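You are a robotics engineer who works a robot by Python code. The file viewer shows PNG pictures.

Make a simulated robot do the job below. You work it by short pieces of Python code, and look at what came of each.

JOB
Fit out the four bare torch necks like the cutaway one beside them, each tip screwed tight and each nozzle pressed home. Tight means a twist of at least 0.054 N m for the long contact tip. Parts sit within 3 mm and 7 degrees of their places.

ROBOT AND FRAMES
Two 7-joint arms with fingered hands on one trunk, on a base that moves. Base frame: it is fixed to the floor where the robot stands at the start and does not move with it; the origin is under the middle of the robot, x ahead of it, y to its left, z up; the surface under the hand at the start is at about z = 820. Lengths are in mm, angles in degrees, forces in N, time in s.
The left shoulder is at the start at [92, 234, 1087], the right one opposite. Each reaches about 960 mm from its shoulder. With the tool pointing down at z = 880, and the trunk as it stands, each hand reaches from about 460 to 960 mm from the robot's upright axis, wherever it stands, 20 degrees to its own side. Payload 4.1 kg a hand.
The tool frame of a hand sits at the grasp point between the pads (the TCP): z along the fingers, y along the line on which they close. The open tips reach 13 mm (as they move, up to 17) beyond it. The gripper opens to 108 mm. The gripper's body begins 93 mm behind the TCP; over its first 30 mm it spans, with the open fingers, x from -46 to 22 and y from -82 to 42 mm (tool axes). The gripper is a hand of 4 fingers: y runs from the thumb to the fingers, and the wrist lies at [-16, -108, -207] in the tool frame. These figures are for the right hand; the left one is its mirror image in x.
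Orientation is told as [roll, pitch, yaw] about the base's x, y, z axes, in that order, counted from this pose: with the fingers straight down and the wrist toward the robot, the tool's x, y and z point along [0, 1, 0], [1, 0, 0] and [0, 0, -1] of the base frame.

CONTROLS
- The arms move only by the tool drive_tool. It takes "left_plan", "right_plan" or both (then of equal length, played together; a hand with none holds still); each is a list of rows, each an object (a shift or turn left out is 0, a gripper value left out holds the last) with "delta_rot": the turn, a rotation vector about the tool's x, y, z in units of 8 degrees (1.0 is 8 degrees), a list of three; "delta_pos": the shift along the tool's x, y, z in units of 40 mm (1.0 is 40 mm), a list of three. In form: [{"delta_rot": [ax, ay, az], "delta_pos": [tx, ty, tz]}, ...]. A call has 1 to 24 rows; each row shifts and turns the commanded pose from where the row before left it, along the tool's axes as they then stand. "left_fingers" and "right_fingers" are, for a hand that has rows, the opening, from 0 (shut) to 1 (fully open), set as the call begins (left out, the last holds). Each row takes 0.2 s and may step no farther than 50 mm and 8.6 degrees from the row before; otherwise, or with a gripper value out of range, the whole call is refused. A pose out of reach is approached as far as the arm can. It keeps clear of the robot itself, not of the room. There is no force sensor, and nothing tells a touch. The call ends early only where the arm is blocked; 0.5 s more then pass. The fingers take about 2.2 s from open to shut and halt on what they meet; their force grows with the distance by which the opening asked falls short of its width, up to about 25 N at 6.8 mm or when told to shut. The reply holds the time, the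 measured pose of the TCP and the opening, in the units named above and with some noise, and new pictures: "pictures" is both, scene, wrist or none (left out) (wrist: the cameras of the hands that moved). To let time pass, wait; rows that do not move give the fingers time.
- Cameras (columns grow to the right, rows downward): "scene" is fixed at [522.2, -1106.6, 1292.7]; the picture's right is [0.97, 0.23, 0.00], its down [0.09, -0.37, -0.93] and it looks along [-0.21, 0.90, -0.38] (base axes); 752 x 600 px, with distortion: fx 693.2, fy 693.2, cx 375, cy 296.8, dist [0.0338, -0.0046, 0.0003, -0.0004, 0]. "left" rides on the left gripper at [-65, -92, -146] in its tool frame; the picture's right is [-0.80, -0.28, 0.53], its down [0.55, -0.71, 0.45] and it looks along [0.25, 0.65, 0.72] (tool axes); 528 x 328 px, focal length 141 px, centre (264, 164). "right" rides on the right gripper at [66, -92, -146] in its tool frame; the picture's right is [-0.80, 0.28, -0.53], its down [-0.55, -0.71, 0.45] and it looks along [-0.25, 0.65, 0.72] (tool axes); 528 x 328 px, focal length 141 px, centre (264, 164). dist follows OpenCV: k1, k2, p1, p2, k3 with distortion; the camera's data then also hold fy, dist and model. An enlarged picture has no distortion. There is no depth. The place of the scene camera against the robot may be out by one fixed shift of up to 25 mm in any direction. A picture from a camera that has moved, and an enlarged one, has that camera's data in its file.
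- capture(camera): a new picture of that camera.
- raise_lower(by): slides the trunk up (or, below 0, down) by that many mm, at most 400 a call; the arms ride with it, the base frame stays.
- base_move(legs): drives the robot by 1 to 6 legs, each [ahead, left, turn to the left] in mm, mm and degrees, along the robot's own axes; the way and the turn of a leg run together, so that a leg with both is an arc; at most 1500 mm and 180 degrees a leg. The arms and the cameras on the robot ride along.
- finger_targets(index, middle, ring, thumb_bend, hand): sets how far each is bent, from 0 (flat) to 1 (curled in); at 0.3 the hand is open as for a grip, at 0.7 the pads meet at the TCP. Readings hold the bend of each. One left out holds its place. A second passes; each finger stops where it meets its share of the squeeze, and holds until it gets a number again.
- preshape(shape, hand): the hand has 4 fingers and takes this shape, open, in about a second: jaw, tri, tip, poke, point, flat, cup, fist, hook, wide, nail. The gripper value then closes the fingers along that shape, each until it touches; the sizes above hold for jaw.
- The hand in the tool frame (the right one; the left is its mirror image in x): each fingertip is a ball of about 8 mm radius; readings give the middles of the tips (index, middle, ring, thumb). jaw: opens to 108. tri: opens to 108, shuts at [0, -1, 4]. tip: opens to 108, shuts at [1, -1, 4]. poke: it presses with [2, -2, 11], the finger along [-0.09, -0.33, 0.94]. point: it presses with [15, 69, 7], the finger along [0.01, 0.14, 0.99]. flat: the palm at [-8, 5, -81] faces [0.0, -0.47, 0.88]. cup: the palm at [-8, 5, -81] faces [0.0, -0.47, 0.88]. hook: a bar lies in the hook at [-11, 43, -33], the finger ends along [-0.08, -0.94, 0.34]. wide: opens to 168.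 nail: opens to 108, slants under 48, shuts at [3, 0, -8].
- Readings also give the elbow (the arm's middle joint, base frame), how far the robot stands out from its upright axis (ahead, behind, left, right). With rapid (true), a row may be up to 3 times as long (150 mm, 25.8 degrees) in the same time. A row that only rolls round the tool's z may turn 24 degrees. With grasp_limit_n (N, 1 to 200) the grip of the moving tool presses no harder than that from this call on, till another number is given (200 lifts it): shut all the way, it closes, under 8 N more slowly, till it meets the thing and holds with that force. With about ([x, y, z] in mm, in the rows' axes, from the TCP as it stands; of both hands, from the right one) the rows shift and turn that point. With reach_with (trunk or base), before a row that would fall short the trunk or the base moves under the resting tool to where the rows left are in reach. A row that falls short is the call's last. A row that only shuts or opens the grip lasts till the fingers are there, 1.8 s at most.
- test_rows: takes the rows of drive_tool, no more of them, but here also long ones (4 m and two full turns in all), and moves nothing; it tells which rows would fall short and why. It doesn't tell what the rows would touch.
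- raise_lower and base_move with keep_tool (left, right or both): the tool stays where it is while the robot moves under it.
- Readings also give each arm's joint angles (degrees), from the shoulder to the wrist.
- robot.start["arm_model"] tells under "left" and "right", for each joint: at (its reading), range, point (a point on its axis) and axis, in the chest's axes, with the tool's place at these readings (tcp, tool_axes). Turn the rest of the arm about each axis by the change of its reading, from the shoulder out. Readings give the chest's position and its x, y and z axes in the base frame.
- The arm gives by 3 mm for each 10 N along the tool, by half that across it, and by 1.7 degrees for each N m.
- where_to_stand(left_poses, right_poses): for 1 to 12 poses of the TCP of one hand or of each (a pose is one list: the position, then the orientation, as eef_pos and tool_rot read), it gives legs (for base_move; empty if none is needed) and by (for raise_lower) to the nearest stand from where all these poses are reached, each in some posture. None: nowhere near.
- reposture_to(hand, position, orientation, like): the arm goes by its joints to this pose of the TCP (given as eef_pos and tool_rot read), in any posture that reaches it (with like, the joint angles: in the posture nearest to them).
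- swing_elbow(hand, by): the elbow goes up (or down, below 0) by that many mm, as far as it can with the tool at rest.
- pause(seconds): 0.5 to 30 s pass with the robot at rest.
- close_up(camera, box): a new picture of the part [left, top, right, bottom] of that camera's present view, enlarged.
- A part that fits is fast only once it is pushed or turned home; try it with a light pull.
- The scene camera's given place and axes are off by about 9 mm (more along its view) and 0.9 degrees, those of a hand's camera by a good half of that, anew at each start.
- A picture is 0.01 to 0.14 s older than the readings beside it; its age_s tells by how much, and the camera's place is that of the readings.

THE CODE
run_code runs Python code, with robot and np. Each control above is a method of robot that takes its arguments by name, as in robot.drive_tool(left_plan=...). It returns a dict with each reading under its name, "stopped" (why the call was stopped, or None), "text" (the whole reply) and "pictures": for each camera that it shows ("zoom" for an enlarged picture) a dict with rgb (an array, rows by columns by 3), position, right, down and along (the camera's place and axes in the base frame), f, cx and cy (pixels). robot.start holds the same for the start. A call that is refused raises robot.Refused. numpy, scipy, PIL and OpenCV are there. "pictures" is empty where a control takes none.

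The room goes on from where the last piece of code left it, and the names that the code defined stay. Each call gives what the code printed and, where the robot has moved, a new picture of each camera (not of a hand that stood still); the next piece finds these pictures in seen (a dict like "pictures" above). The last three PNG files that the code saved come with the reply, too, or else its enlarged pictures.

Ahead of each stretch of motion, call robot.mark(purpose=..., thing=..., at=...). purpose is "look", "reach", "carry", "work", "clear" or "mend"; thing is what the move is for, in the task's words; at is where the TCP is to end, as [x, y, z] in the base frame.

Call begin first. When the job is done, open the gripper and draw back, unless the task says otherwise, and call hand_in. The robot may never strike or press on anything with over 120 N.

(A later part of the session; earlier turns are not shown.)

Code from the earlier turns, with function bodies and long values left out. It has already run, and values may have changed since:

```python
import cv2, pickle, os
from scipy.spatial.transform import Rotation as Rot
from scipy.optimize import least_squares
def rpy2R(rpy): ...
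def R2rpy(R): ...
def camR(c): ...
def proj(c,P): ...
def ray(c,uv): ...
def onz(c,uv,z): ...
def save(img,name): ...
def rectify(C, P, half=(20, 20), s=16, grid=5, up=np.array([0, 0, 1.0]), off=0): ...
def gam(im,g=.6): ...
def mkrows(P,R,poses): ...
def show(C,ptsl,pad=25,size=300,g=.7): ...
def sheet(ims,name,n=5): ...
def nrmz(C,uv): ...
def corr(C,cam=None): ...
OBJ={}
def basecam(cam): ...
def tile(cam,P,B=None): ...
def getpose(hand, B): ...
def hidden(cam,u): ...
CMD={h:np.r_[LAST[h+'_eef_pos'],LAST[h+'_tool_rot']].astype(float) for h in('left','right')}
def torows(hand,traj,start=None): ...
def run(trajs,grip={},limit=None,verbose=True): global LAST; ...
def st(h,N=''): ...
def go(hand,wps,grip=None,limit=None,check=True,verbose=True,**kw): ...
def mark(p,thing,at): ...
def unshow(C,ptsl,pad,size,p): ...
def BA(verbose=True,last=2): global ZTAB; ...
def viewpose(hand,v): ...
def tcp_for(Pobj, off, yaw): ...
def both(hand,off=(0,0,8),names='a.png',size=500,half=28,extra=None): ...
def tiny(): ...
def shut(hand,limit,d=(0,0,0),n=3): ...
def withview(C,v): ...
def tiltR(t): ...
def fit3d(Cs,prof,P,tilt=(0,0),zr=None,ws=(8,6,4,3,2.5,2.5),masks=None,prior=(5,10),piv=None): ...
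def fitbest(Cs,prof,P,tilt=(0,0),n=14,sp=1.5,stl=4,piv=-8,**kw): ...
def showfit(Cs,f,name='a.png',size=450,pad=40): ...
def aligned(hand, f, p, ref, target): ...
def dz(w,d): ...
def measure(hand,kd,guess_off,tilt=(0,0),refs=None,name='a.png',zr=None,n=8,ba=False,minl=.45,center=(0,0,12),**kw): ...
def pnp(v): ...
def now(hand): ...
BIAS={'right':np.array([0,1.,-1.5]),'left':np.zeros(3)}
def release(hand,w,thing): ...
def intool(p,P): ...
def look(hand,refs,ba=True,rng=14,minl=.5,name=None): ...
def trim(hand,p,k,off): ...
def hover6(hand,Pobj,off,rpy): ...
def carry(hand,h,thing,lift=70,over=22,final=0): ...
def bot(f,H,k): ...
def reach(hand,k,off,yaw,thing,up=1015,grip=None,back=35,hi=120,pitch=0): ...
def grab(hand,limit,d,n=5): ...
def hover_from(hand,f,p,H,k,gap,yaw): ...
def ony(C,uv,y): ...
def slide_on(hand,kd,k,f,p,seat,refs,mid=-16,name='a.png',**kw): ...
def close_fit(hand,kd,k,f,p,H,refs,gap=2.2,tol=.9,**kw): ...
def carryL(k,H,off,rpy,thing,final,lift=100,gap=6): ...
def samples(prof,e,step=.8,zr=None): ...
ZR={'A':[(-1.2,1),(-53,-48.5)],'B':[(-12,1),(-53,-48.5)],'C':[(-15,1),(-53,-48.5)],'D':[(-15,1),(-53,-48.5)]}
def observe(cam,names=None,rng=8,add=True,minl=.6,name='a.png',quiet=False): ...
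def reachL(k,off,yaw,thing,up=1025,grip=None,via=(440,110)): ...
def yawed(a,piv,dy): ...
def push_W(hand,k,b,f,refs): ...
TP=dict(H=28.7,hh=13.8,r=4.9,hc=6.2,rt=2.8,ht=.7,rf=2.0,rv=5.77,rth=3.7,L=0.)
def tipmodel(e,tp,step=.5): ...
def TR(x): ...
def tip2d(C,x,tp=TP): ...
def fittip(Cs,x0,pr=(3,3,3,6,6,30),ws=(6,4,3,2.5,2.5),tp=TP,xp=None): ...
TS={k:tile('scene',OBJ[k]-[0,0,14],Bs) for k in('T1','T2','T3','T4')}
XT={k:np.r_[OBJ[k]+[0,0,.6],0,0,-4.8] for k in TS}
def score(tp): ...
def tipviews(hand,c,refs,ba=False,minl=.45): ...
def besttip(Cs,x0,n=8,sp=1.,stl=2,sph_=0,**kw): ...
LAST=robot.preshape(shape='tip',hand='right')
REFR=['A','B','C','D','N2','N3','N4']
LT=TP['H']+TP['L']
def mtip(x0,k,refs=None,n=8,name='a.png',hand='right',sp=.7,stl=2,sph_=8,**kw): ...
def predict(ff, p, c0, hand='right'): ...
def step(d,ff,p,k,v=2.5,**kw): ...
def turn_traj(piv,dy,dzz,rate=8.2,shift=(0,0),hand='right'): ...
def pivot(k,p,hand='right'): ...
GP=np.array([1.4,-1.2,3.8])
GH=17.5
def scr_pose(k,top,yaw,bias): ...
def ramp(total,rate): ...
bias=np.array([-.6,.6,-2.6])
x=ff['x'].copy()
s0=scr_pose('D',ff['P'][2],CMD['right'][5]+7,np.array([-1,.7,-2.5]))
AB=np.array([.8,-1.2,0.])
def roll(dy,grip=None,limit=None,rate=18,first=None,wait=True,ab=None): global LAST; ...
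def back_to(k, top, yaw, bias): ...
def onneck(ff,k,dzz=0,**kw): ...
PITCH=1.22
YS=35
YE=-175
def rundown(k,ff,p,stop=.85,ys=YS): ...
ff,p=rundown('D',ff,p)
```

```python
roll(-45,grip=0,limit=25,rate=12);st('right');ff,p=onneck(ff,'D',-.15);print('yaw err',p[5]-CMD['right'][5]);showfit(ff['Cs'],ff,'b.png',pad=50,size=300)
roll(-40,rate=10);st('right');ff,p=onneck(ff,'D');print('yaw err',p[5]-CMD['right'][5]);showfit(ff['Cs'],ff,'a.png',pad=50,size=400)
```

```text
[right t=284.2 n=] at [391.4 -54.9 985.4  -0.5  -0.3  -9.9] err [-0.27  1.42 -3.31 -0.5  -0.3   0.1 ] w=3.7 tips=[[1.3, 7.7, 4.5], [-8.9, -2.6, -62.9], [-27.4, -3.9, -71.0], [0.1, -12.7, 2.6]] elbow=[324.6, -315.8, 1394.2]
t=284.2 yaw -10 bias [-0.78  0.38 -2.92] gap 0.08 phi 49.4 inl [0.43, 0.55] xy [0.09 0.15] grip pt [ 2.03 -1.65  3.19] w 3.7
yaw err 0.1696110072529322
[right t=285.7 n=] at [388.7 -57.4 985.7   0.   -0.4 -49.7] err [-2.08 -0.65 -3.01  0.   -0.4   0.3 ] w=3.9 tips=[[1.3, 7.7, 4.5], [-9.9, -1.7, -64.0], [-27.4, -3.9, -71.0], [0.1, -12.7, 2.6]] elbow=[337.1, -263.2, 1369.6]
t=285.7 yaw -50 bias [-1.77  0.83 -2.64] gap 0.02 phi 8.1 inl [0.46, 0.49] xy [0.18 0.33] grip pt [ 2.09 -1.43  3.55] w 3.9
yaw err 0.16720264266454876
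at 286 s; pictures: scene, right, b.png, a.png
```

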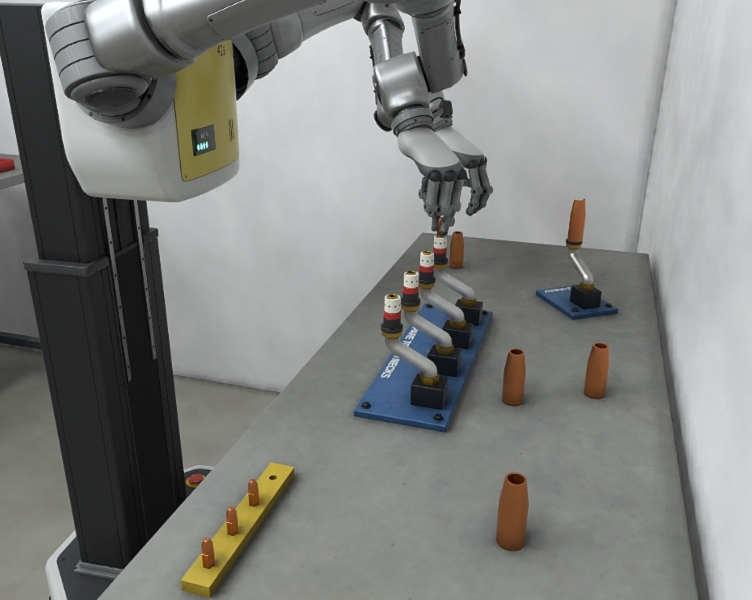

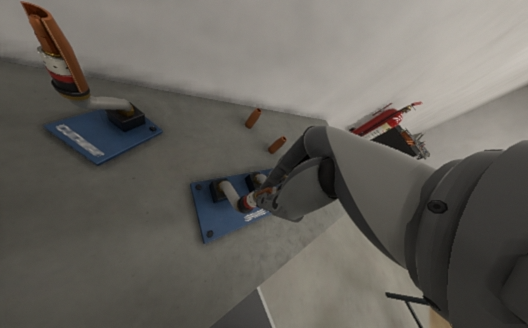

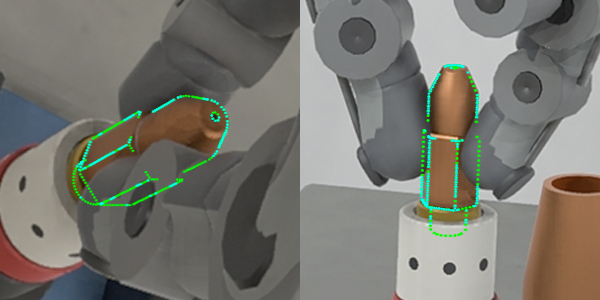

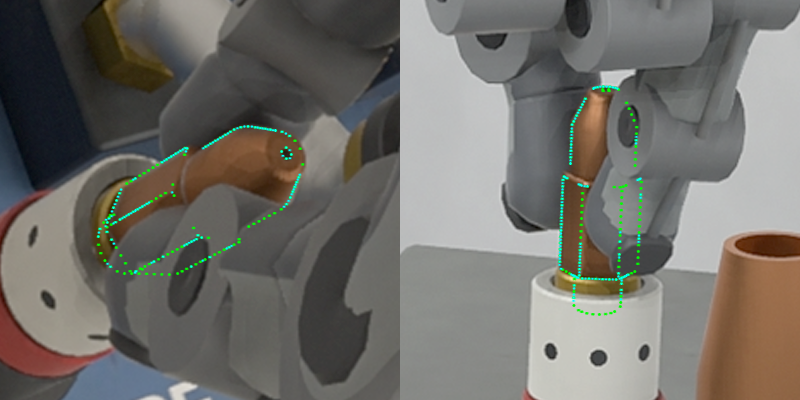

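```python
roll(-45,rate=10);st('right');ff,p=onneck(ff,'D');print('yaw err',p[5]-CMD['right'][5]);showfit(ff['Cs'],ff,'b.png',pad=50,size=300)
roll(-45,rate=10);st('right');ff,p=onneck(ff,'D');print('yaw err',p[5]-CMD['right'][5]);showfit(ff['Cs'],ff,'a.png',pad=50,size=400)
```

```text
[right t=287.4 n=] at [387.5 -56.4 986.6   0.1   0.  -94.5] err [-2.22  0.05 -2.11  0.1   0.    0.5 ] w=3.2 tips=[[1.2, 6.9, 3.6], [-9.9, -1.7, -64.0], [-27.4, -3.9, -71.0], [0.1, -13.1, 3.7]] elbow=[346.2, -249.4, 1334.5]
t=287.4 yaw -95 bias [-2.53  0.89 -2.67] gap -0.08 phi 46.9 inl [0.47, 0.28] xy [0.12 0.18] grip pt [ 2.27 -2.1   3.63] w 3.2
yaw err 0.2701061620421683
[right t=289.1 n=] at [ 393.9  -59.4  984.5    0.7    0.1 -140. ] err [ 4.71 -3.92 -4.21  0.7   0.1   0.  ] w=3.0 tips=[[2.3, -1.8, 1.5], [-9.9, -1.7, -64.0], [-27.4, -3.9, -71.0], [0.6, -7.1, 1.9]] elbow=[353.0, -268.5, 1314.0]
t=289.1 yaw -140 bias [ 4.35 -3.7  -4.3 ] gap 0.23 phi 37.7 inl [0.26, 0.35] xy [ 0.41 -0.02] grip pt [-6.42 -0.65  1.6 ] w 3.0
yaw err -0.08870250836989158
at 289 s; pictures: scene, right, b.png, a.png
```

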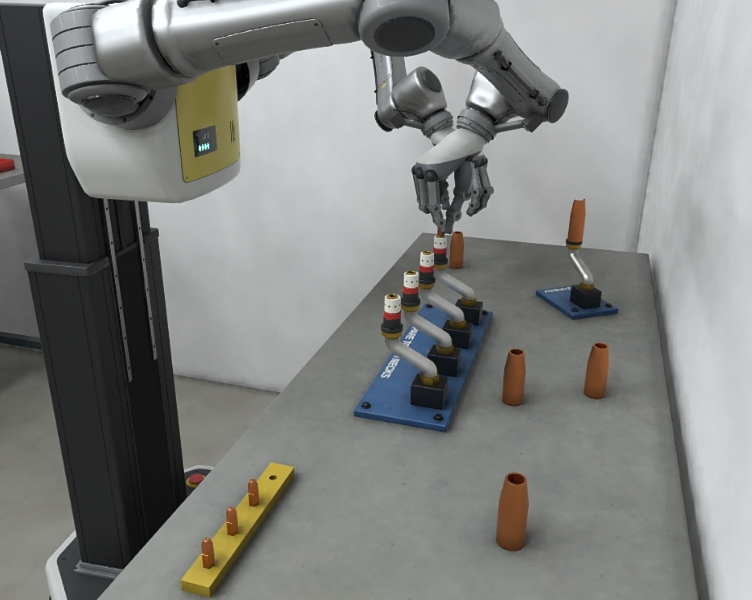

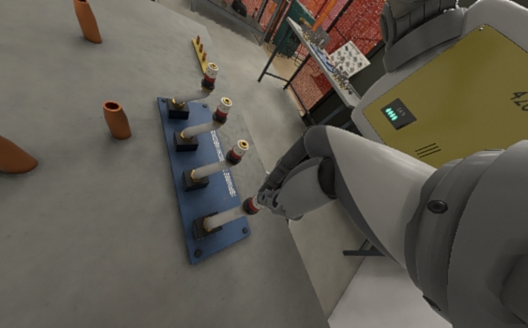

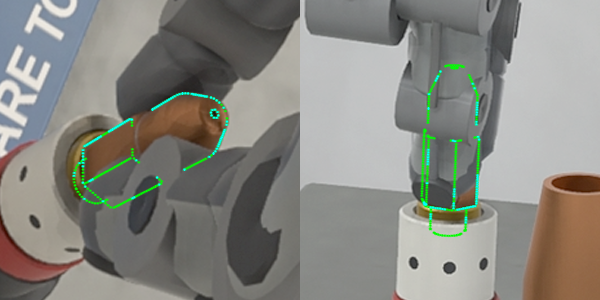

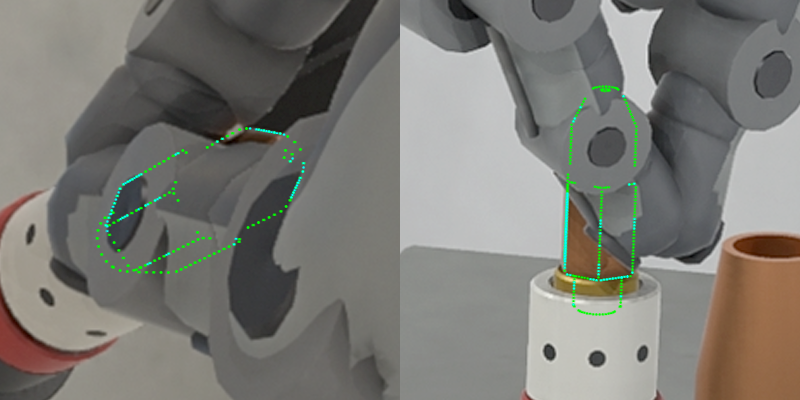

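```python
mark('clear','long contact tip',CMD['right'])
run({'right':np.array([CMD['right']])},{'right':24/108})
ff,p=onneck(ff,'D',-.25);print('yaw err',p[5]-CMD['right'][5]);showfit(ff['Cs'],ff,'a.png',pad=50,size=400)
save(gam(rectify(ff['Cs'][1],OBJ['D']+[0,0,4],(16,30),12),.8),'b.png')
```

```text
[right t=290.2 n=1] at [ 387.7  -55.3  986.4    0.3   -0.1 -139.8] err [-1.49  0.18 -2.31  0.3  -0.1   0.2 ] w=23.9 tips=[[-0.2, 20.0, 4.4], [-9.1, -3.4, -51.9], [-26.7, -8.2, -59.7], [-0.8, -20.6, 2.9]] elbow=[350.9, -267.5, 1313.2]
t=290.2 yaw -140 bias [-1.45  1.28 -2.08] gap 0.26 phi 44.7 inl [0.66, 0.67] xy [0.17 0.19] grip pt [ 0.81 -1.86  3.88] w 23.9
yaw err 0.05408129051122046
at 290 s; pictures: scene, right, a.png, b.png
```

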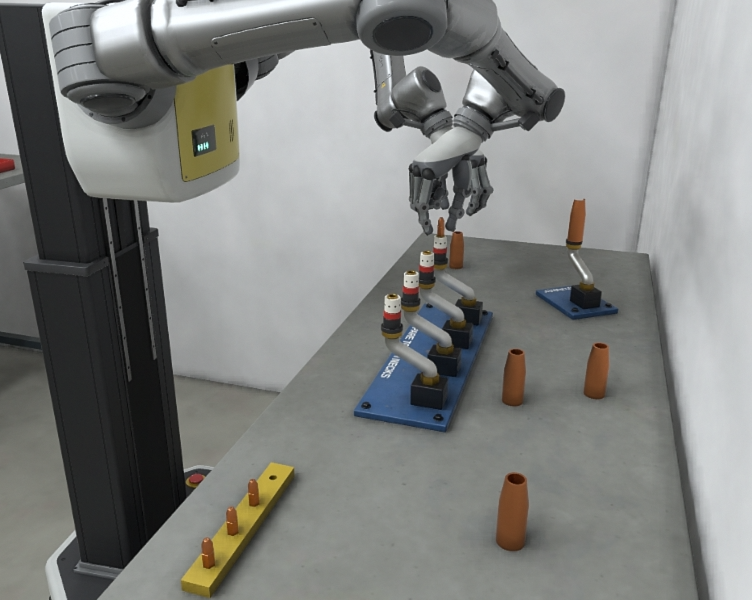

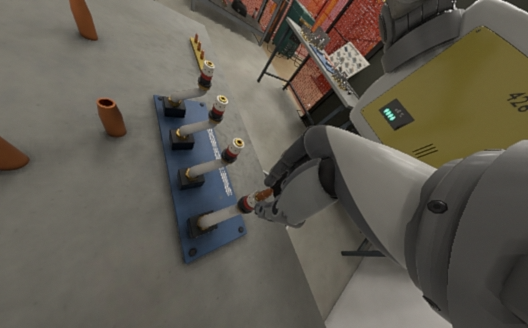

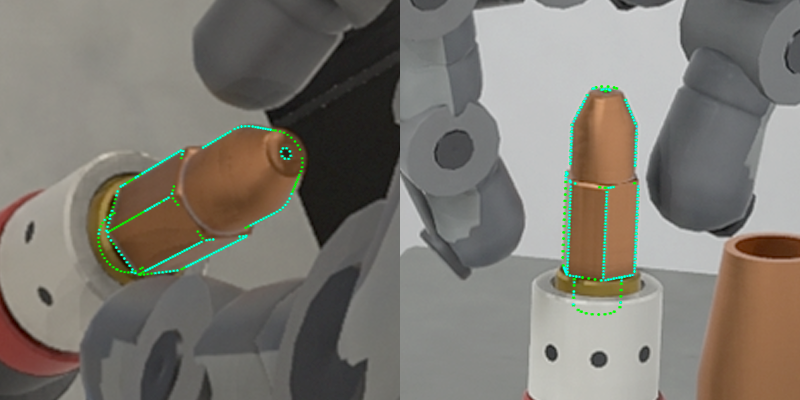

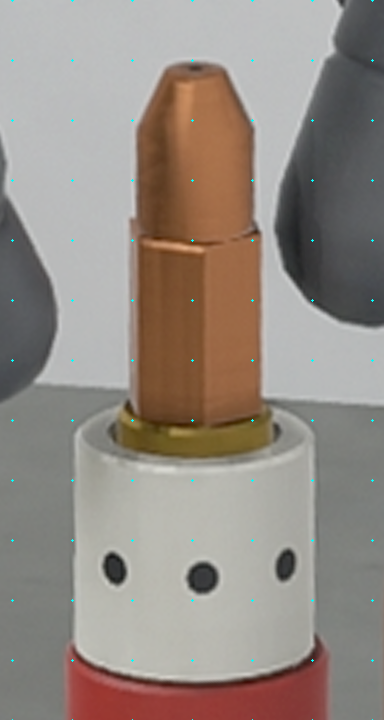

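```python
ZR['D']=[(-53,-48.5)];TIPPHI={'D':44.7}
Bs=basecam('scene')
for k in('T1','T2','T3'):
    C=TS[k];u=proj(C,XT[k][:3]);XT[k][:3]=onz(corr(C),u,861.0);print(k,XT[k])
TP0=dict(TP,L=0.)
def fetch_tip(k):
    PT=XT[k][:3];c=CMD['right'].copy();rpy=[0,-3,-35]
    g=np.r_[PT-[0,0,GH]-rpy2R(rpy)@[.9,-1.,3.8]-[-1.,1.5,-1.5],rpy];mark('reach','long contact tip',g)
    go('right',[np.r_[c[:2],1045,c[3:]],np.r_[325,min(c[1]-120,-400),1045,0,-2,max(c[5],-60)],dz(g,90),dz(g,30),dz(g,1.5)],rad=[22,110,70,10,0],v=[28,42,42,30,10],verbose=False)
    Cs,p,v=tipviews('right',PT-[0,0,14],['A','B','N1','N2'])
    ff=besttip(Cs,XT[k],pr=(1,1,.5,.3,.3,3),n=5,sp=.7,stl=.1,tp=TP0);gp=intool(p,ff['P']-[0,0,GH]);d=rpy2R(p[3:])@(gp-[.9,-1.,3.8])
    print(ff['x'],ff['inl'],'grip point',gp,'trim',d,'bias',(p-CMD['right'])[:3]);showfit(Cs,ff,'a.png',pad=70,size=350);return ff,p,d
ff,p,d=fetch_tip('T3')
```

```text
T1 [ 267.4  -655.67  861.      0.01    0.02   -4.68]
T2 [ 271.18 -611.9   861.      0.01    0.01   -4.7 ]
T3 [ 275.   -568.06  861.      0.01    0.02   -5.16]
[ 275.3  -568.25  861.03   -0.05    0.13   -6.63] [0.72, 0.62] grip point [-0.88 -4.46  5.24] trim [-3.78  0.47 -1.63] bias [ 3.06  0.85 -1.34]
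at 296 s; pictures: scene, right, a.png
```

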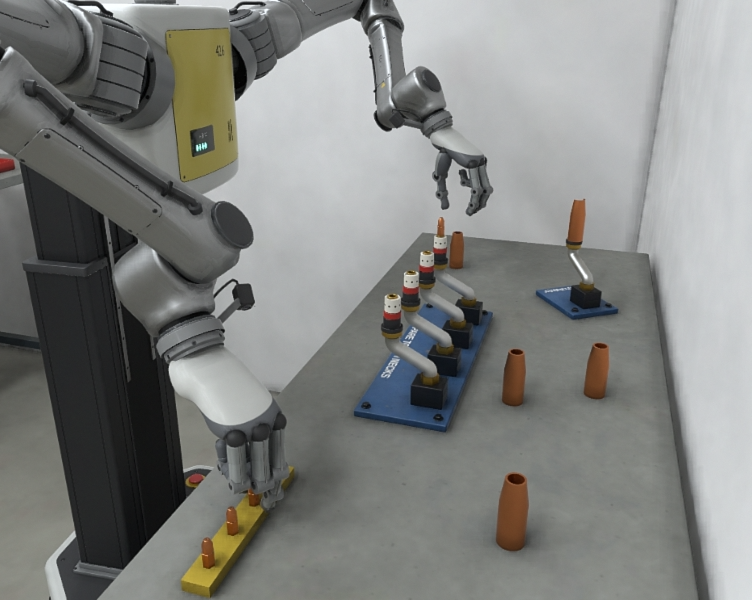

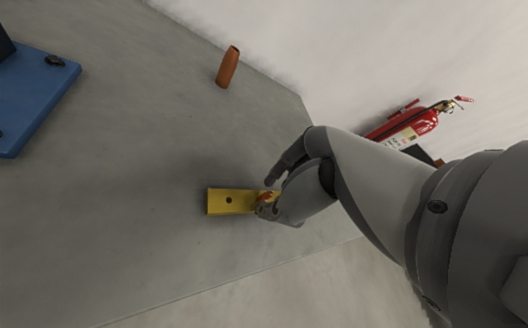

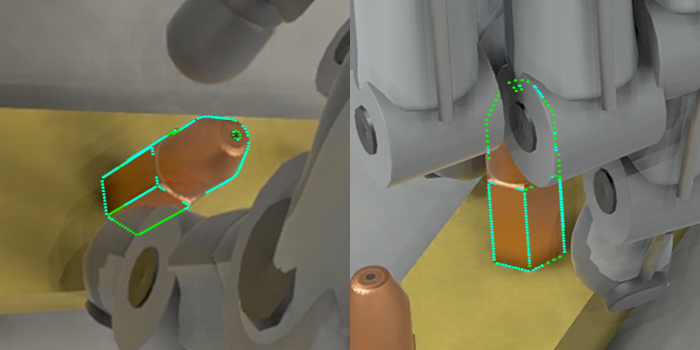

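```python
def grip_tip(k,ff,p,d):
    PT=XT[k][:3]
    for i in range(2):
        if np.linalg.norm(d[:2])<1.2: break
        g=CMD['right'].copy();g[:3]+=d*[.85,.85,1];go('right',[g],v=4,verbose=False)
        Cs,p,v=tipviews('right',PT-[0,0,14],['A','B','N1','N2'])
        ff=besttip(Cs,ff['x'],pr=(1,1,.5,.3,.3,3),n=3,sp=.5,stl=.1,tp=TP0);gp=intool(p,ff['P']-[0,0,GH]);d=rpy2R(p[3:])@(gp-[.9,-1.,3.8]);print('grip point',gp,'trim',d)
    assert np.linalg.norm(d[:2])<1.6
    grab('right',10,d,n=5)
    Cs,p,v=tipviews('right',PT-[0,0,14],['A','B','N1','N2'])
    ff=besttip(Cs,ff['x'],n=12,sp=1,stl=3,tp=TP0);ff['off']=intool(p,ff['P']);print(ff['x'],ff['inl'],'in tool',ff['off']);showfit(Cs,ff,'b.png',pad=70,size=300)
    assert np.linalg.norm(ff['tilt'])<5 and ff['inl'][0]>.35
    return ff,p
def bring_tip(k,ff,p,yaw=30):
    rpy=[.5,-5,yaw];h=hover6('right',OBJ[k]+[0,0,LT+7],[1.5,.6,-15.],rpy);mark('carry','long contact tip',dz(h,-8));c=CMD['right'].copy()
    wps=[dz(c,12),dz(c,100),np.r_[h[0]-40,min(h[1]-110,-400),1040,0,-4,yaw-25],np.r_[h[0]-8,h[1]-30,1030,h[3:]],dz(h,15),h]
    go('right',wps,rad=[2,60,70,30,10,0],v=[8,32,42,42,28,12],verbose=False)
    x0=np.r_[CMD['right'][:3]+BIAS['right']+rpy2R(rpy)@[1.5,.6,-15.],0,0,ff['phi']+yaw+35-8]
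    Cs,p,v=tipviews('right',x0[:3]-[0,0,20],REFR,ba=True);x0[:3]=p[:3]+rpy2R(p[3:])@[1.5,.6,ff['off'][2]]
    ff=besttip(Cs,x0,n=24,sp=1,stl=3,sph_=20);return mtip(ff['x'],k,n=4)
ff,p=grip_tip('T3',ff,p,d)
BIAS['right']=np.array([0,1.,-2.5])
ff,p,b=bring_tip('C',ff,p)
```

```text
grip point [ 0.48 -1.33  3.6 ] trim [-0.51 -0.15  0.18]
[right t=297.9 n=1] at [ 274.5 -570.6  847.2    0.1   -3.3  -34.8] err [ 1.58 -0.24 -1.51  0.1  -0.3   0.2 ] w=7.7 tips=[[0.4, 10.2, 3.7], [-9.3, -4.0, -55.5], [-27.3, -7.6, -65.3], [-0.1, -12.7, 3.3]] elbow=[19.7, -652.4, 1319.8]
[ 276.5  -568.73  862.36   -1.34    1.02  -17.52] [0.48, 0.35] in tool [  1.37   0.01 -14.94]
refs 5 tool-cmd [-0.72  1.36 -1.28 -0.14 -0.25  0.14] | top [ 0.02 -0.03 42.08] tilt [ 0.53 -1.46] phi 49.4 inl [0.44, 0.62] end [0.91 0.29 7.52] gap 13.80 in tool [  0.74   0.98 -14.21]
at 303 s; pictures: scene, right, b.png, a.png
```

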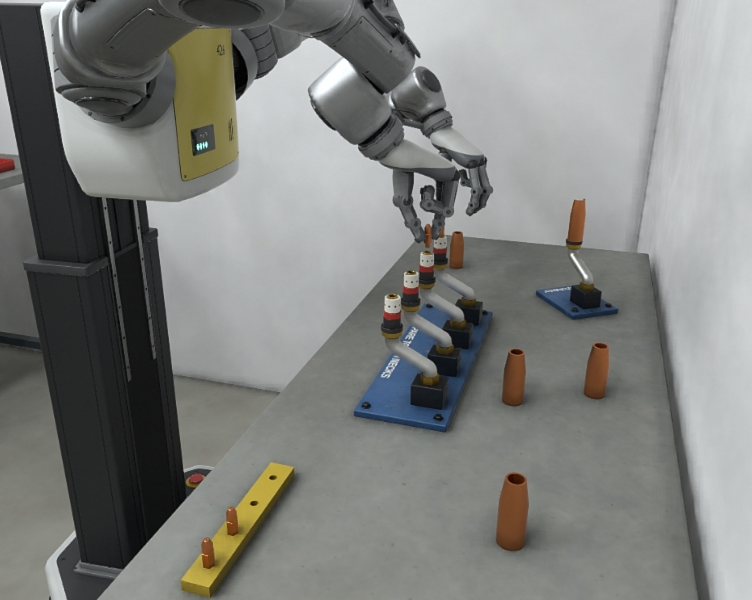

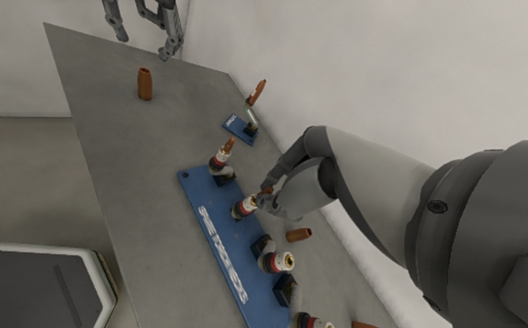

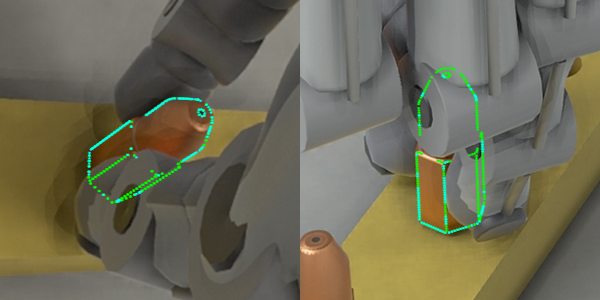

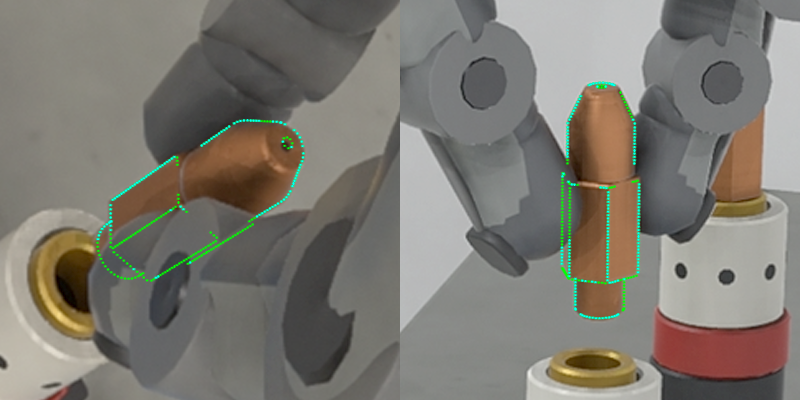

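```python
def insert_tip(k,ff,p):
    c0=CMD['right'].copy();a=aligned('right',ff,p,[0,0,-LT],OBJ[k]);go('right',[dz(a,1.8)],v=4,verbose=False)
    ff,p,b=mtip(predict(ff,p,c0),k,n=10)
    if np.hypot(*b[:2])>.7:
        ff,p,b=step(-b+[0,0,min(b[2],1.2)],ff,p,k,n=10)
    globals().update(ff=ff,p=p,b=b);assert np.hypot(*b[:2])<.9 and np.linalg.norm(ff['tilt'])<2.5
    return step(-b+[0,0,-2.6],ff,p,k,v=1.5,n=10)
ff,p,b=insert_tip('C',ff,p)
```

```text
refs 5 tool-cmd [-0.05  1.3  -4.05 -0.41 -0.24  0.22] | top [ 0.19  0.03 33.62] tilt [-0.54 -0.2 ] phi 46.1 inl [0.33, 0.65] end [ 0.31 -0.3  -0.96] gap 5.34 in tool [  0.99   0.6  -14.24]
refs 5 tool-cmd [ 0.33  1.38 -2.47 -0.41 -0.27  0.18] | top [ 0.17  0.13 33.56] tilt [-0.8  -0.25] phi 46.0 inl [0.34, 0.67] end [ 0.32 -0.36 -1.02] gap 5.28 in tool [  0.78   0.4  -14.25]
at 304 s; pictures: scene, right, a.png
```

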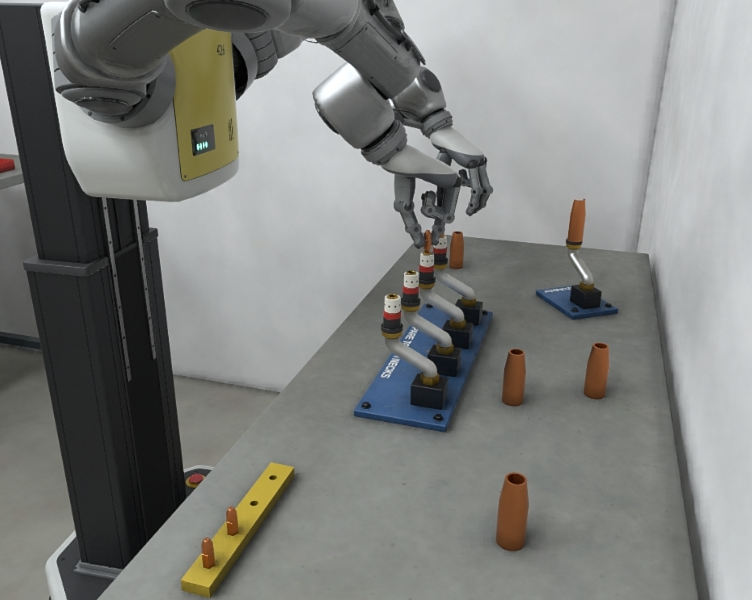

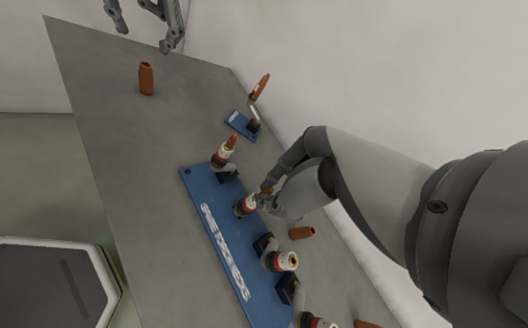

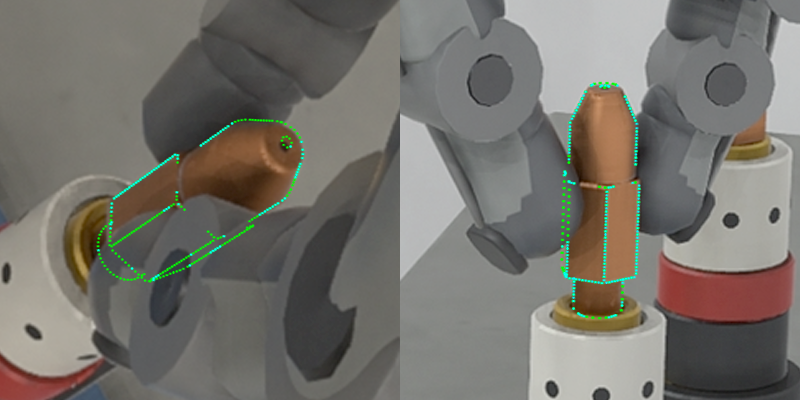

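```python
def start_thread(k,ff,p,dy=-180,feed=-.7):
    mark('work','long contact tip',CMD['right']);g0=ff['P'][2]-OBJ[k][2]-TP['H']
    t=turn_traj(pivot(k,p),dy,feed,shift=(.4,-.5));tx=robot.test_rows(right_plan=torows('right',t))['text'].split('\n')[0];assert tx.startswith('every'),tx
    run({'right':t},verbose=False)
    x=ff['x'].copy();x[:2]=OBJ[k][:2];x[2]-=.55;x[3:5]=0;x[5]+=dy-5
    ff,p,b=mtip(x,k,n=10,sph_=20,name='b.png');globals().update(ff=ff,p=p,b=b);z1=ff['P'][2]
    assert np.linalg.norm(ff['tilt'])<3 and np.hypot(*b[:2])<.8
    go('right',[dz(CMD['right'],4.5)],v=2.5,verbose=False)
    ff,p,b=mtip(ff['x'],k,n=8);print('advance',g0-(z1-OBJ[k][2]-TP['H']),'rise under pull',ff['P'][2]-z1)
    return ff,p,b
ff,p,b=start_thread('C',ff,p)
```

```text
refs 4 tool-cmd [-0.51  2.1  -2.13  0.81  0.16 -0.24] | top [ 0.16 -0.05 32.9 ] tilt [ 0.25 -0.17] phi -141.0 inl [0.45, 0.7] end [ 0.27  0.11 -1.68] gap 4.62 in tool [  1.57  -0.34 -13.96]
refs 4 tool-cmd [-0.5   2.03 -5.77  0.68  0.11 -0.31] | top [ 0.2  -0.18 32.97] tilt [ 0.34 -0.12] phi -141.1 inl [0.43, 0.67] end [ 0.27  0.03 -1.61] gap 4.69 in tool [  1.58  -0.36 -13.16]
advance 0.6582141394787868 rise under pull 0.06516473856788707
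at 310 s; pictures: scene, right, b.png, a.png
```

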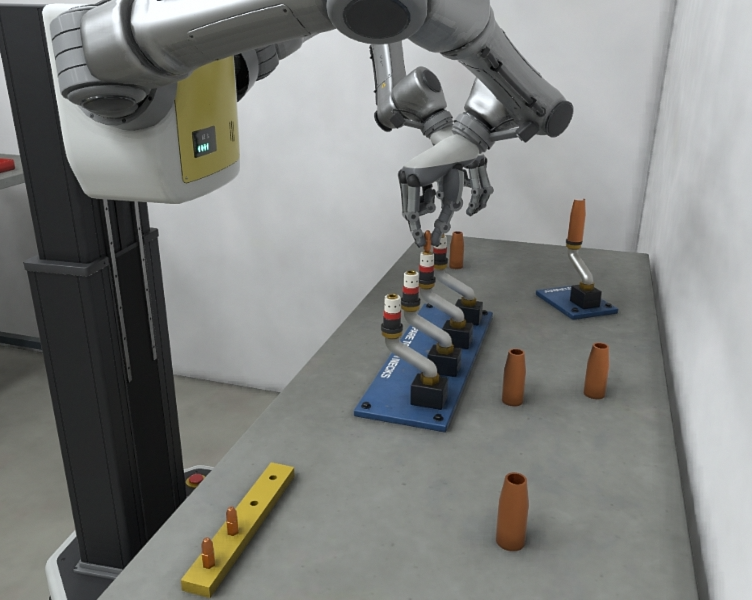

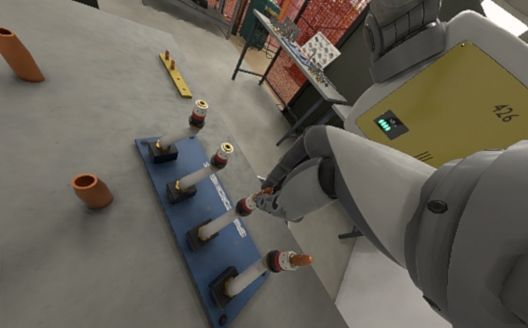

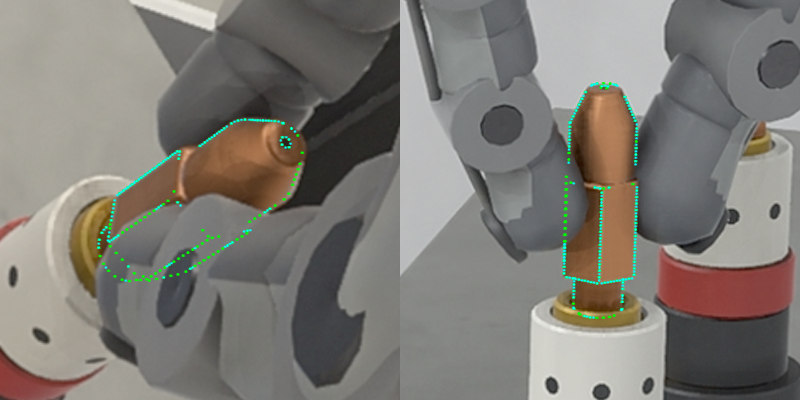

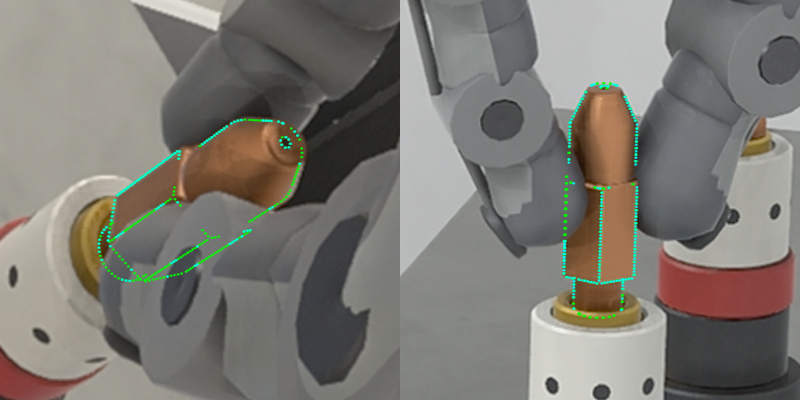

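```python
PITCH=1.25
def rundown(k,ff,p,ys=YS):
    while True:
        g0=ff['gap'];rem=(g0+.15)/PITCH*360
        if rem<150: break
        dy=max(YE-CMD['right'][5],-(rem-70))
        assert np.linalg.norm((ff['gp']-GP)[:2])<2.6 and abs(ff['gp'][2]-GP[2])<2.6,'off centre'
        bias=(p-CMD['right'])[:3]
        roll(dy,grip=0,limit=10,rate=16);adv=-dy/360*PITCH*.96
        back_to(k,ff['P'][2]-adv,ys,bias);ff,p=onneck(ff,k,-adv)
        globals().update(ff=ff,p=p)
        assert g0-ff['gap']>.3*adv,'no advance'
    return ff,p
back_to('C',ff['P'][2]-.1,YS,np.array([-.5,1.3,-2.5]));ff,p=onneck(ff,'C')
ff,p=rundown('C',ff,p);showfit(ff['Cs'],ff,'a.png',pad=50,size=350)
```

```text
t=313.6 yaw 35 bias [-0.11  1.55 -2.31] gap 4.63 phi 39.4 inl [0.61, 0.88] xy [ 0.2 -0.2] grip pt [ 1.21 -1.63  3.92] w 21.7
t=322.1 yaw 35 bias [ 0.66  1.49 -2.32] gap 3.69 phi 10.4 inl [0.63, 0.69] xy [ 0.14 -0.1 ] grip pt [ 1.78 -1.75  4.01] w 24.0
t=331.1 yaw 35 bias [ 0.5  2.8 -1.8] gap 3.15 phi 3.3 inl [0.51, 0.78] xy [ 0.17 -0.18] grip pt [ 0.06 -1.81  4.15] w 19.2
t=339.9 yaw 35 bias [-0.02  1.82 -2.13] gap 2.30 phi 42.5 inl [0.64, 0.73] xy [ 0.11 -0.09] grip pt [ 1.81 -0.18  3.59] w 22.4
t=348.7 yaw 35 bias [-0.03  2.45 -1.73] gap 1.67 phi 11.4 inl [0.69, 0.73] xy [ 0.15 -0.09] grip pt [ 0.77 -1.5   4.12] w 25.7
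t=357.6 yaw 35 bias [-0.05  1.87 -1.9 ] gap 0.89 phi 1.7 inl [0.75, 0.77] xy [ 0.12 -0.06] grip pt [ 1.81 -0.77  3.69] w 22.6
t=366.5 yaw 35 bias [ 0.39  2.4  -2.22] gap -0.08 phi 36.1 inl [0.62, 0.68] xy [ 0.09 -0.16] grip pt [ 1.08 -1.91  3.72] w 21.4
at 367 s; pictures: scene, right, a.png
```

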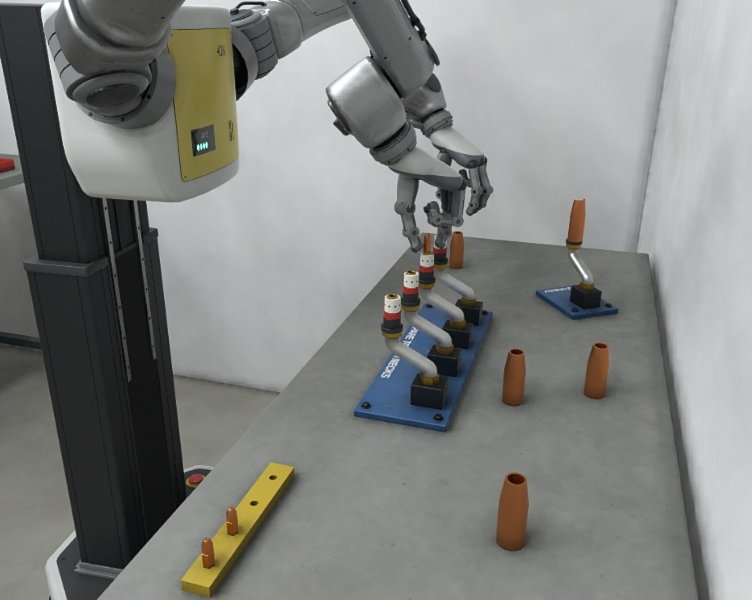

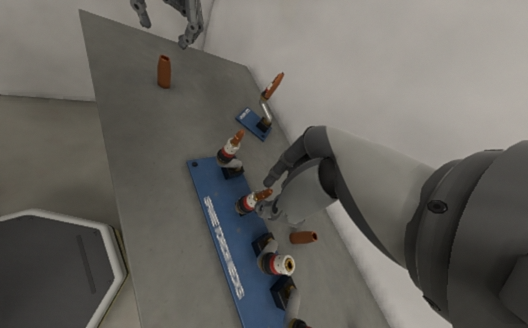

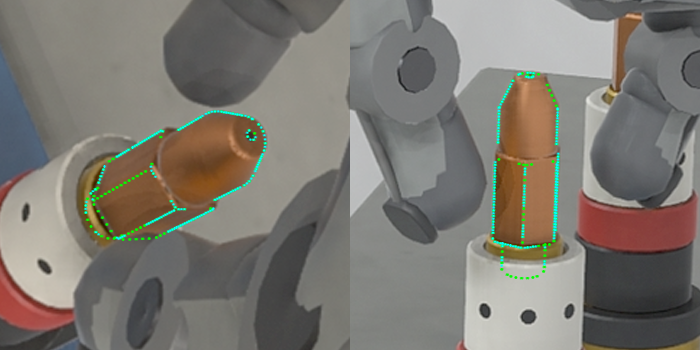

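```python
PITCH=1.37
def tighten(k,ff,p,first=30,stp=25,maxlag=26):
    lag=0;i=0;ims=[]
    while True:
        dy=first if i==0 else stp;ph0=ff['phi']
        assert CMD['right'][5]-dy>-178
        roll(-dy,rate=10,ab=np.array([1.6,-1.4,0.]),**(dict(grip=0,limit=25) if i==0 else {}))
        ff,p=onneck(ff,k);globals().update(ff=ff,p=p);turned=(ph0-ff['phi']+10)%60-10;lag+=dy-turned;i+=1
        print(f"   hand {dy} tip {turned:.1f} lag {lag:.1f} yaw err {p[5]-CMD['right'][5]:.2f} tips {LAST['right_fingertips'][0]} {LAST['right_fingertips'][3]}")
        ims+= [show(C,[np.repeat(a,2,0),np.repeat(g,2,0)],size=220,pad=40) for C,a,g in zip(ff['Cs'],ff['pts'],ff['good'])];sheet(list(ims),'a.png',6)
        if (turned<.35*dy and i>1) or lag>maxlag or np.linalg.norm((ff['gp']-GP)[:2])>3: break
    return ff,p
ff,p=tighten('C',ff,p)
```

```text
t=369.0 yaw 5 bias [ 0.86  1.74 -2.77] gap 0.00 phi 9.4 inl [0.41, 0.55] xy [-0.04 -0.02] grip pt [ 1.75 -2.07  3.09] w 4.5
   hand 30 tip 26.6 lag 3.4 yaw err 0.40 tips [0.8, 7.3, 3.8] [0.7, -11.2, 3.3]
t=370.3 yaw -20 bias [ 0.72  1.58 -2.8 ] gap -0.03 phi 49.8 inl [0.49, 0.58] xy [-0.04  0.38] grip pt [ 2.01 -2.14  3.1 ] w 4.5
   hand 25 tip 19.6 lag 8.8 yaw err 0.44 tips [2.4, 6.5, 3.5] [0.7, -11.2, 3.3]
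t=371.6 yaw -45 bias [ 2.82  4.09 -2.12] gap 0.26 phi 41.0 inl [0.4, 0.51] xy [ 0.25 -0.15] grip pt [-1.75 -1.39  3.49] w 4.4
   hand 25 tip 8.8 lag 25.0 yaw err 0.54 tips [2.4, 6.5, 3.5] [0.6, -11.8, 1.8]
at 372 s; pictures: scene, right, a.png
```

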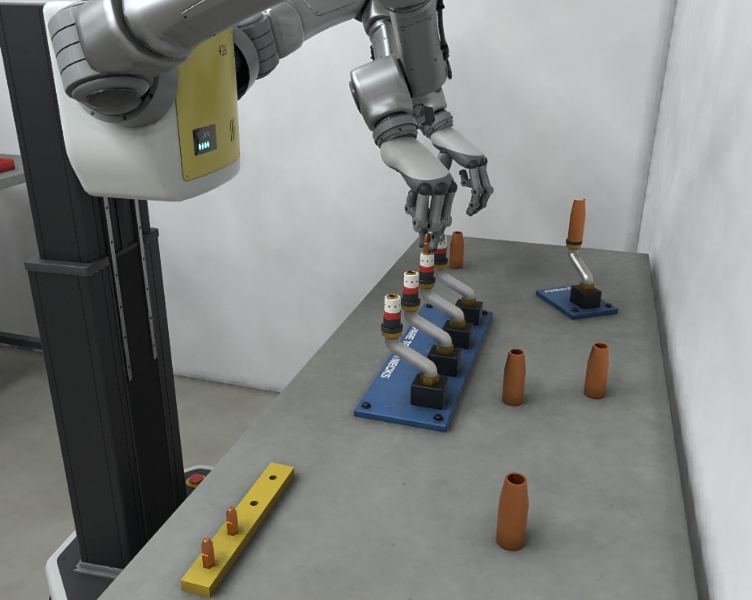

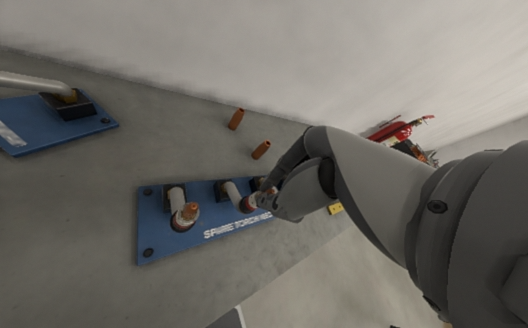

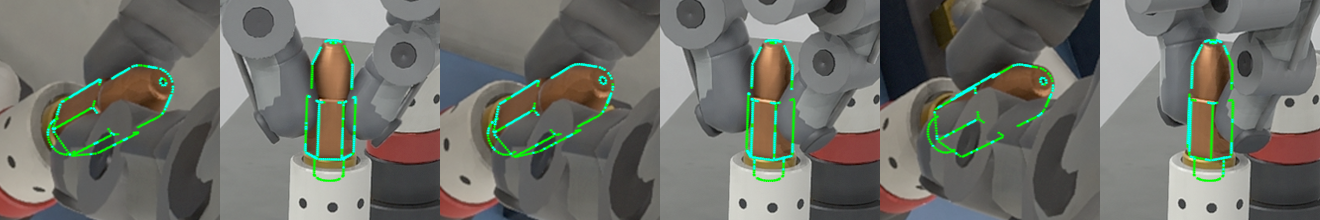

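```python
y1=p[5]-CMD['right'][5];mark('clear','long contact tip',CMD['right'])
run({'right':np.array([CMD['right']])},{'right':24/108})
ff,p=onneck(ff,'C');print('yaw err',p[5]-CMD['right'][5],'was',y1,p-CMD['right']);showfit(ff['Cs'],ff,'a.png',pad=50,size=350)
```

```text
[right t=373.3 n=1] at [ 379.9 -143.8  986.2   -0.3   -0.4  -44.5] err [-1.52  3.54 -2.14 -0.3  -0.4   0.5 ] w=23.4 tips=[[0.1, 20.1, 5.1], [-8.2, -3.8, -51.3], [-26.6, -7.8, -60.6], [-0.9, -20.2, 3.3]] elbow=[328.6, -352.6, 1380.6]
t=373.3 yaw -45 bias [-0.38  2.2  -2.05] gap 0.02 phi 41.9 inl [0.6, 0.6] xy [ 0.26 -0.13] grip pt [ 1.87 -0.43  3.8 ] w 23.4
yaw err 0.45795038624650175 was 0.5403789590386339 [-0.38  2.2  -2.05 -0.21 -0.29  0.46]
at 373 s; pictures: scene, right, a.png
```

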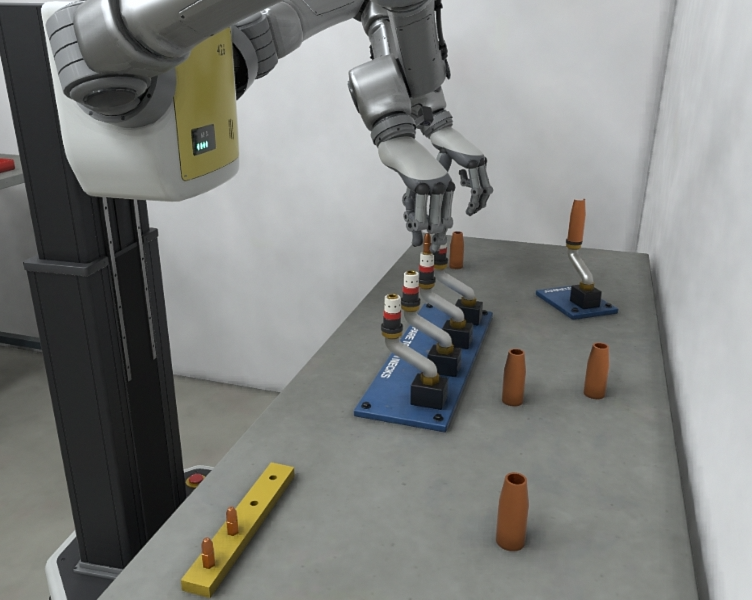

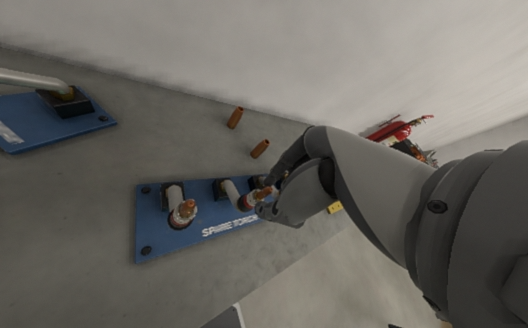

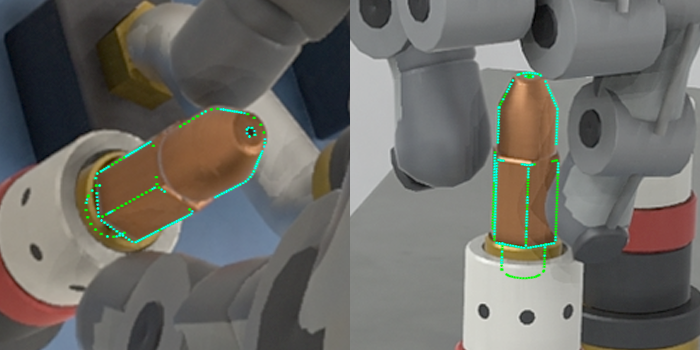

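```python
def snap(pts=None):
    B=basecam('right');P,R=getpose('right',B)
    if pts is None:
        pts=[]
        cand=[OBJ[k]-[0,0,30] for k in 'ABCD']+[OBJ[k]-[0,0,30] for k in('N1','N2','N3','N4')]+[OBJ[k] for k in('b1','b2','b3','b4')]+[np.array([595,100,960.]),np.array([275,-570,833.]),np.array([345,-365,829.]),np.array([375,-15,829.]),np.array([355,-150,828.]),np.array([345,-260,828.])]
        for q in cand:
            u=proj(B,q)
            if (q-B['position'])@B['along']>60 and 12<u[0]<516 and 12<u[1]<316 and not hidden('right',u) and np.hypot(u[0]-262,u[1]-198)>24: pts.append(q)
    return dict(B=B,P=P,R=R,pts=pts,tiles=[tile('right',q,B) for q in pts])
def dpose(a,b):
    # change of the tool pose from snap a to snap b, from patch shifts
    obs=[]
    for q,ta,tb in zip(a['pts'],a['tiles'],b['tiles']):
        ua=proj(ta,q);h=50;x0,y0=int(np.clip(ua[0]-h,0,528-2*h)),int(np.clip(ua[1]-h,0,328-2*h))
        ga=cv2.GaussianBlur(ta['rgb'].mean(2).astype(np.float32),(0,0),1)[y0:y0+2*h,x0:x0+2*h];gb=cv2.GaussianBlur(tb['rgb'].mean(2).astype(np.float32),(0,0),1)
        sh=proj(tb,q)-ua;W=np.array([[1,0,x0+sh[0]],[0,1,y0+sh[1]]],np.float32)
        try: cc,W=cv2.findTransformECC(ga,gb,W,cv2.MOTION_TRANSLATION,(3,100,1e-6))
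        except Exception: continue
        if cc<.93: continue
        ca=np.array([x0+h,y0+h]);Q=ta['position']+ray(ta,ca)*np.linalg.norm(q-ta['position']);obs.append((Q,nrmz(tb,W[:,2]+h)))
    Q=np.array([o[0] for o in obs]);o=np.array([o[1] for o in obs]);Rc=camR(a['B']).T;pc=a['B']['position'];P=a['P']
    def fun(e):
        E=Rot.from_rotvec(np.radians(e[3:])).as_matrix();q=(Q-(P+E@(pc-P)+e[:3]))@(E@Rc);return np.r_[((q[:,:2]/q[:,2:]-o)*847/.15).ravel(),e/[5,5,5,.5,.5,.5]]
    s=least_squares(fun,np.zeros(6),loss='soft_l1');return s.x,np.sqrt(np.diag(np.linalg.inv(s.jac.T@s.jac))),len(obs),np.abs(s.fun[:-6]).mean()*.15
mark('work','long contact tip',CMD['right'])
ph0=ff['phi'];roll(-20,grip=0,limit=25,rate=7,ab=np.array([1.6,-1.2,0.]));st('right')
ff,p=onneck(ff,'C');showfit(ff['Cs'],ff,'a.png',pad=50,size=350);print('tip turned',ph0-ff['phi'],'yaw err',p[5]-CMD['right'][5]);sA=snap()
```

```text
[right t=375.6 n=] at [ 378.2 -145.7  985.9    0.3   -0.5  -64.6] err [-2.56  1.43 -2.44  0.3  -0.5   0.4 ] w=6.7 tips=[[2.0, 8.6, 3.8], [-8.2, -1.1, -63.0], [-26.7, -4.9, -70.9], [1.1, -11.2, 1.7]] elbow=[334.9, -337.9, 1368.3]
t=375.6 yaw -65 bias [-1.72  2.02 -1.88] gap 0.09 phi 46.1 inl [0.51, 0.33] xy [ 0.1  -0.05] grip pt [ 3.27 -0.31  3.92] w 6.7
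tip turned -4.167514517486822 yaw err 0.43245263604208617
at 376 s; pictures: scene, right, a.png
```

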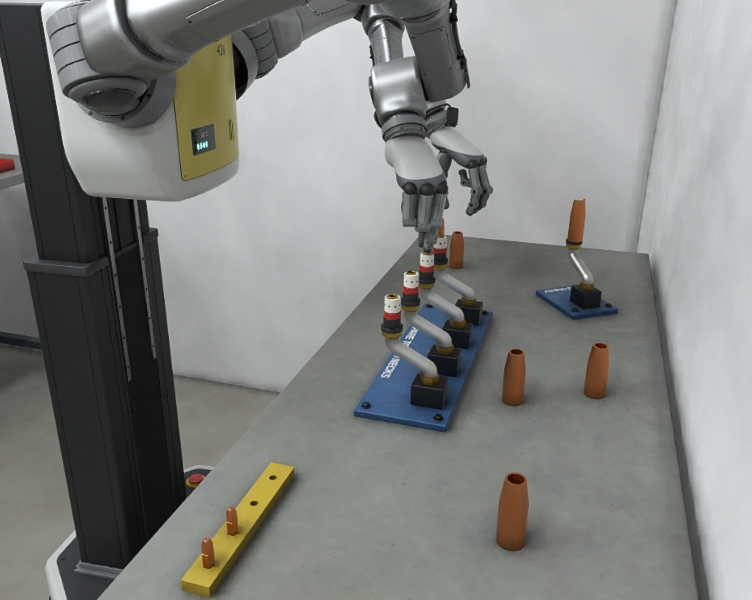

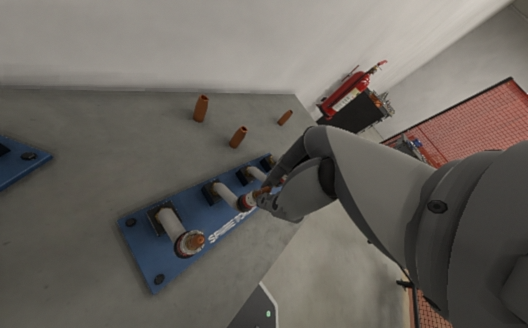

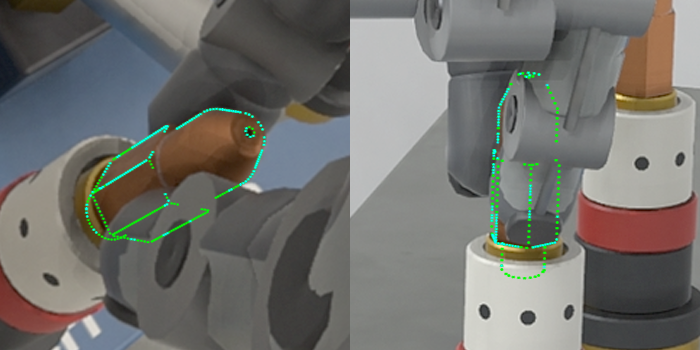

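```python
def unload(k,ff):
    sA=snap();mark('clear','long contact tip',CMD['right'])
    run({'right':np.array([CMD['right']])},{'right':24/108},verbose=False)
    sB=snap(sA['pts']);e,s,n,r=dpose(sA,sB);print('spring-back',np.round(e,3).tolist(),'sd',np.round(s,3).tolist(),n,round(r,2),' twist N m',round(-e[5]/1.7,3))
    ff,p=onneck(ff,k);showfit(ff['Cs'],ff,'a.png',pad=50,size=350);return ff,p
ff,p=unload('C',ff)
```

```text
spring-back [0.541, 0.795, 0.324, 0.02, 0.025, -0.003] sd [0.053, 0.056, 0.073, 0.013, 0.019, 0.008] 8 0.09  twist N m 0.002
t=377.0 yaw -65 bias [-1.25  2.74 -1.58] gap 0.08 phi 45.0 inl [0.69, 0.46] xy [0.07 0.13] grip pt [ 2.58 -0.04  4.23] w 25.3
at 377 s; pictures: scene, right, a.png
```

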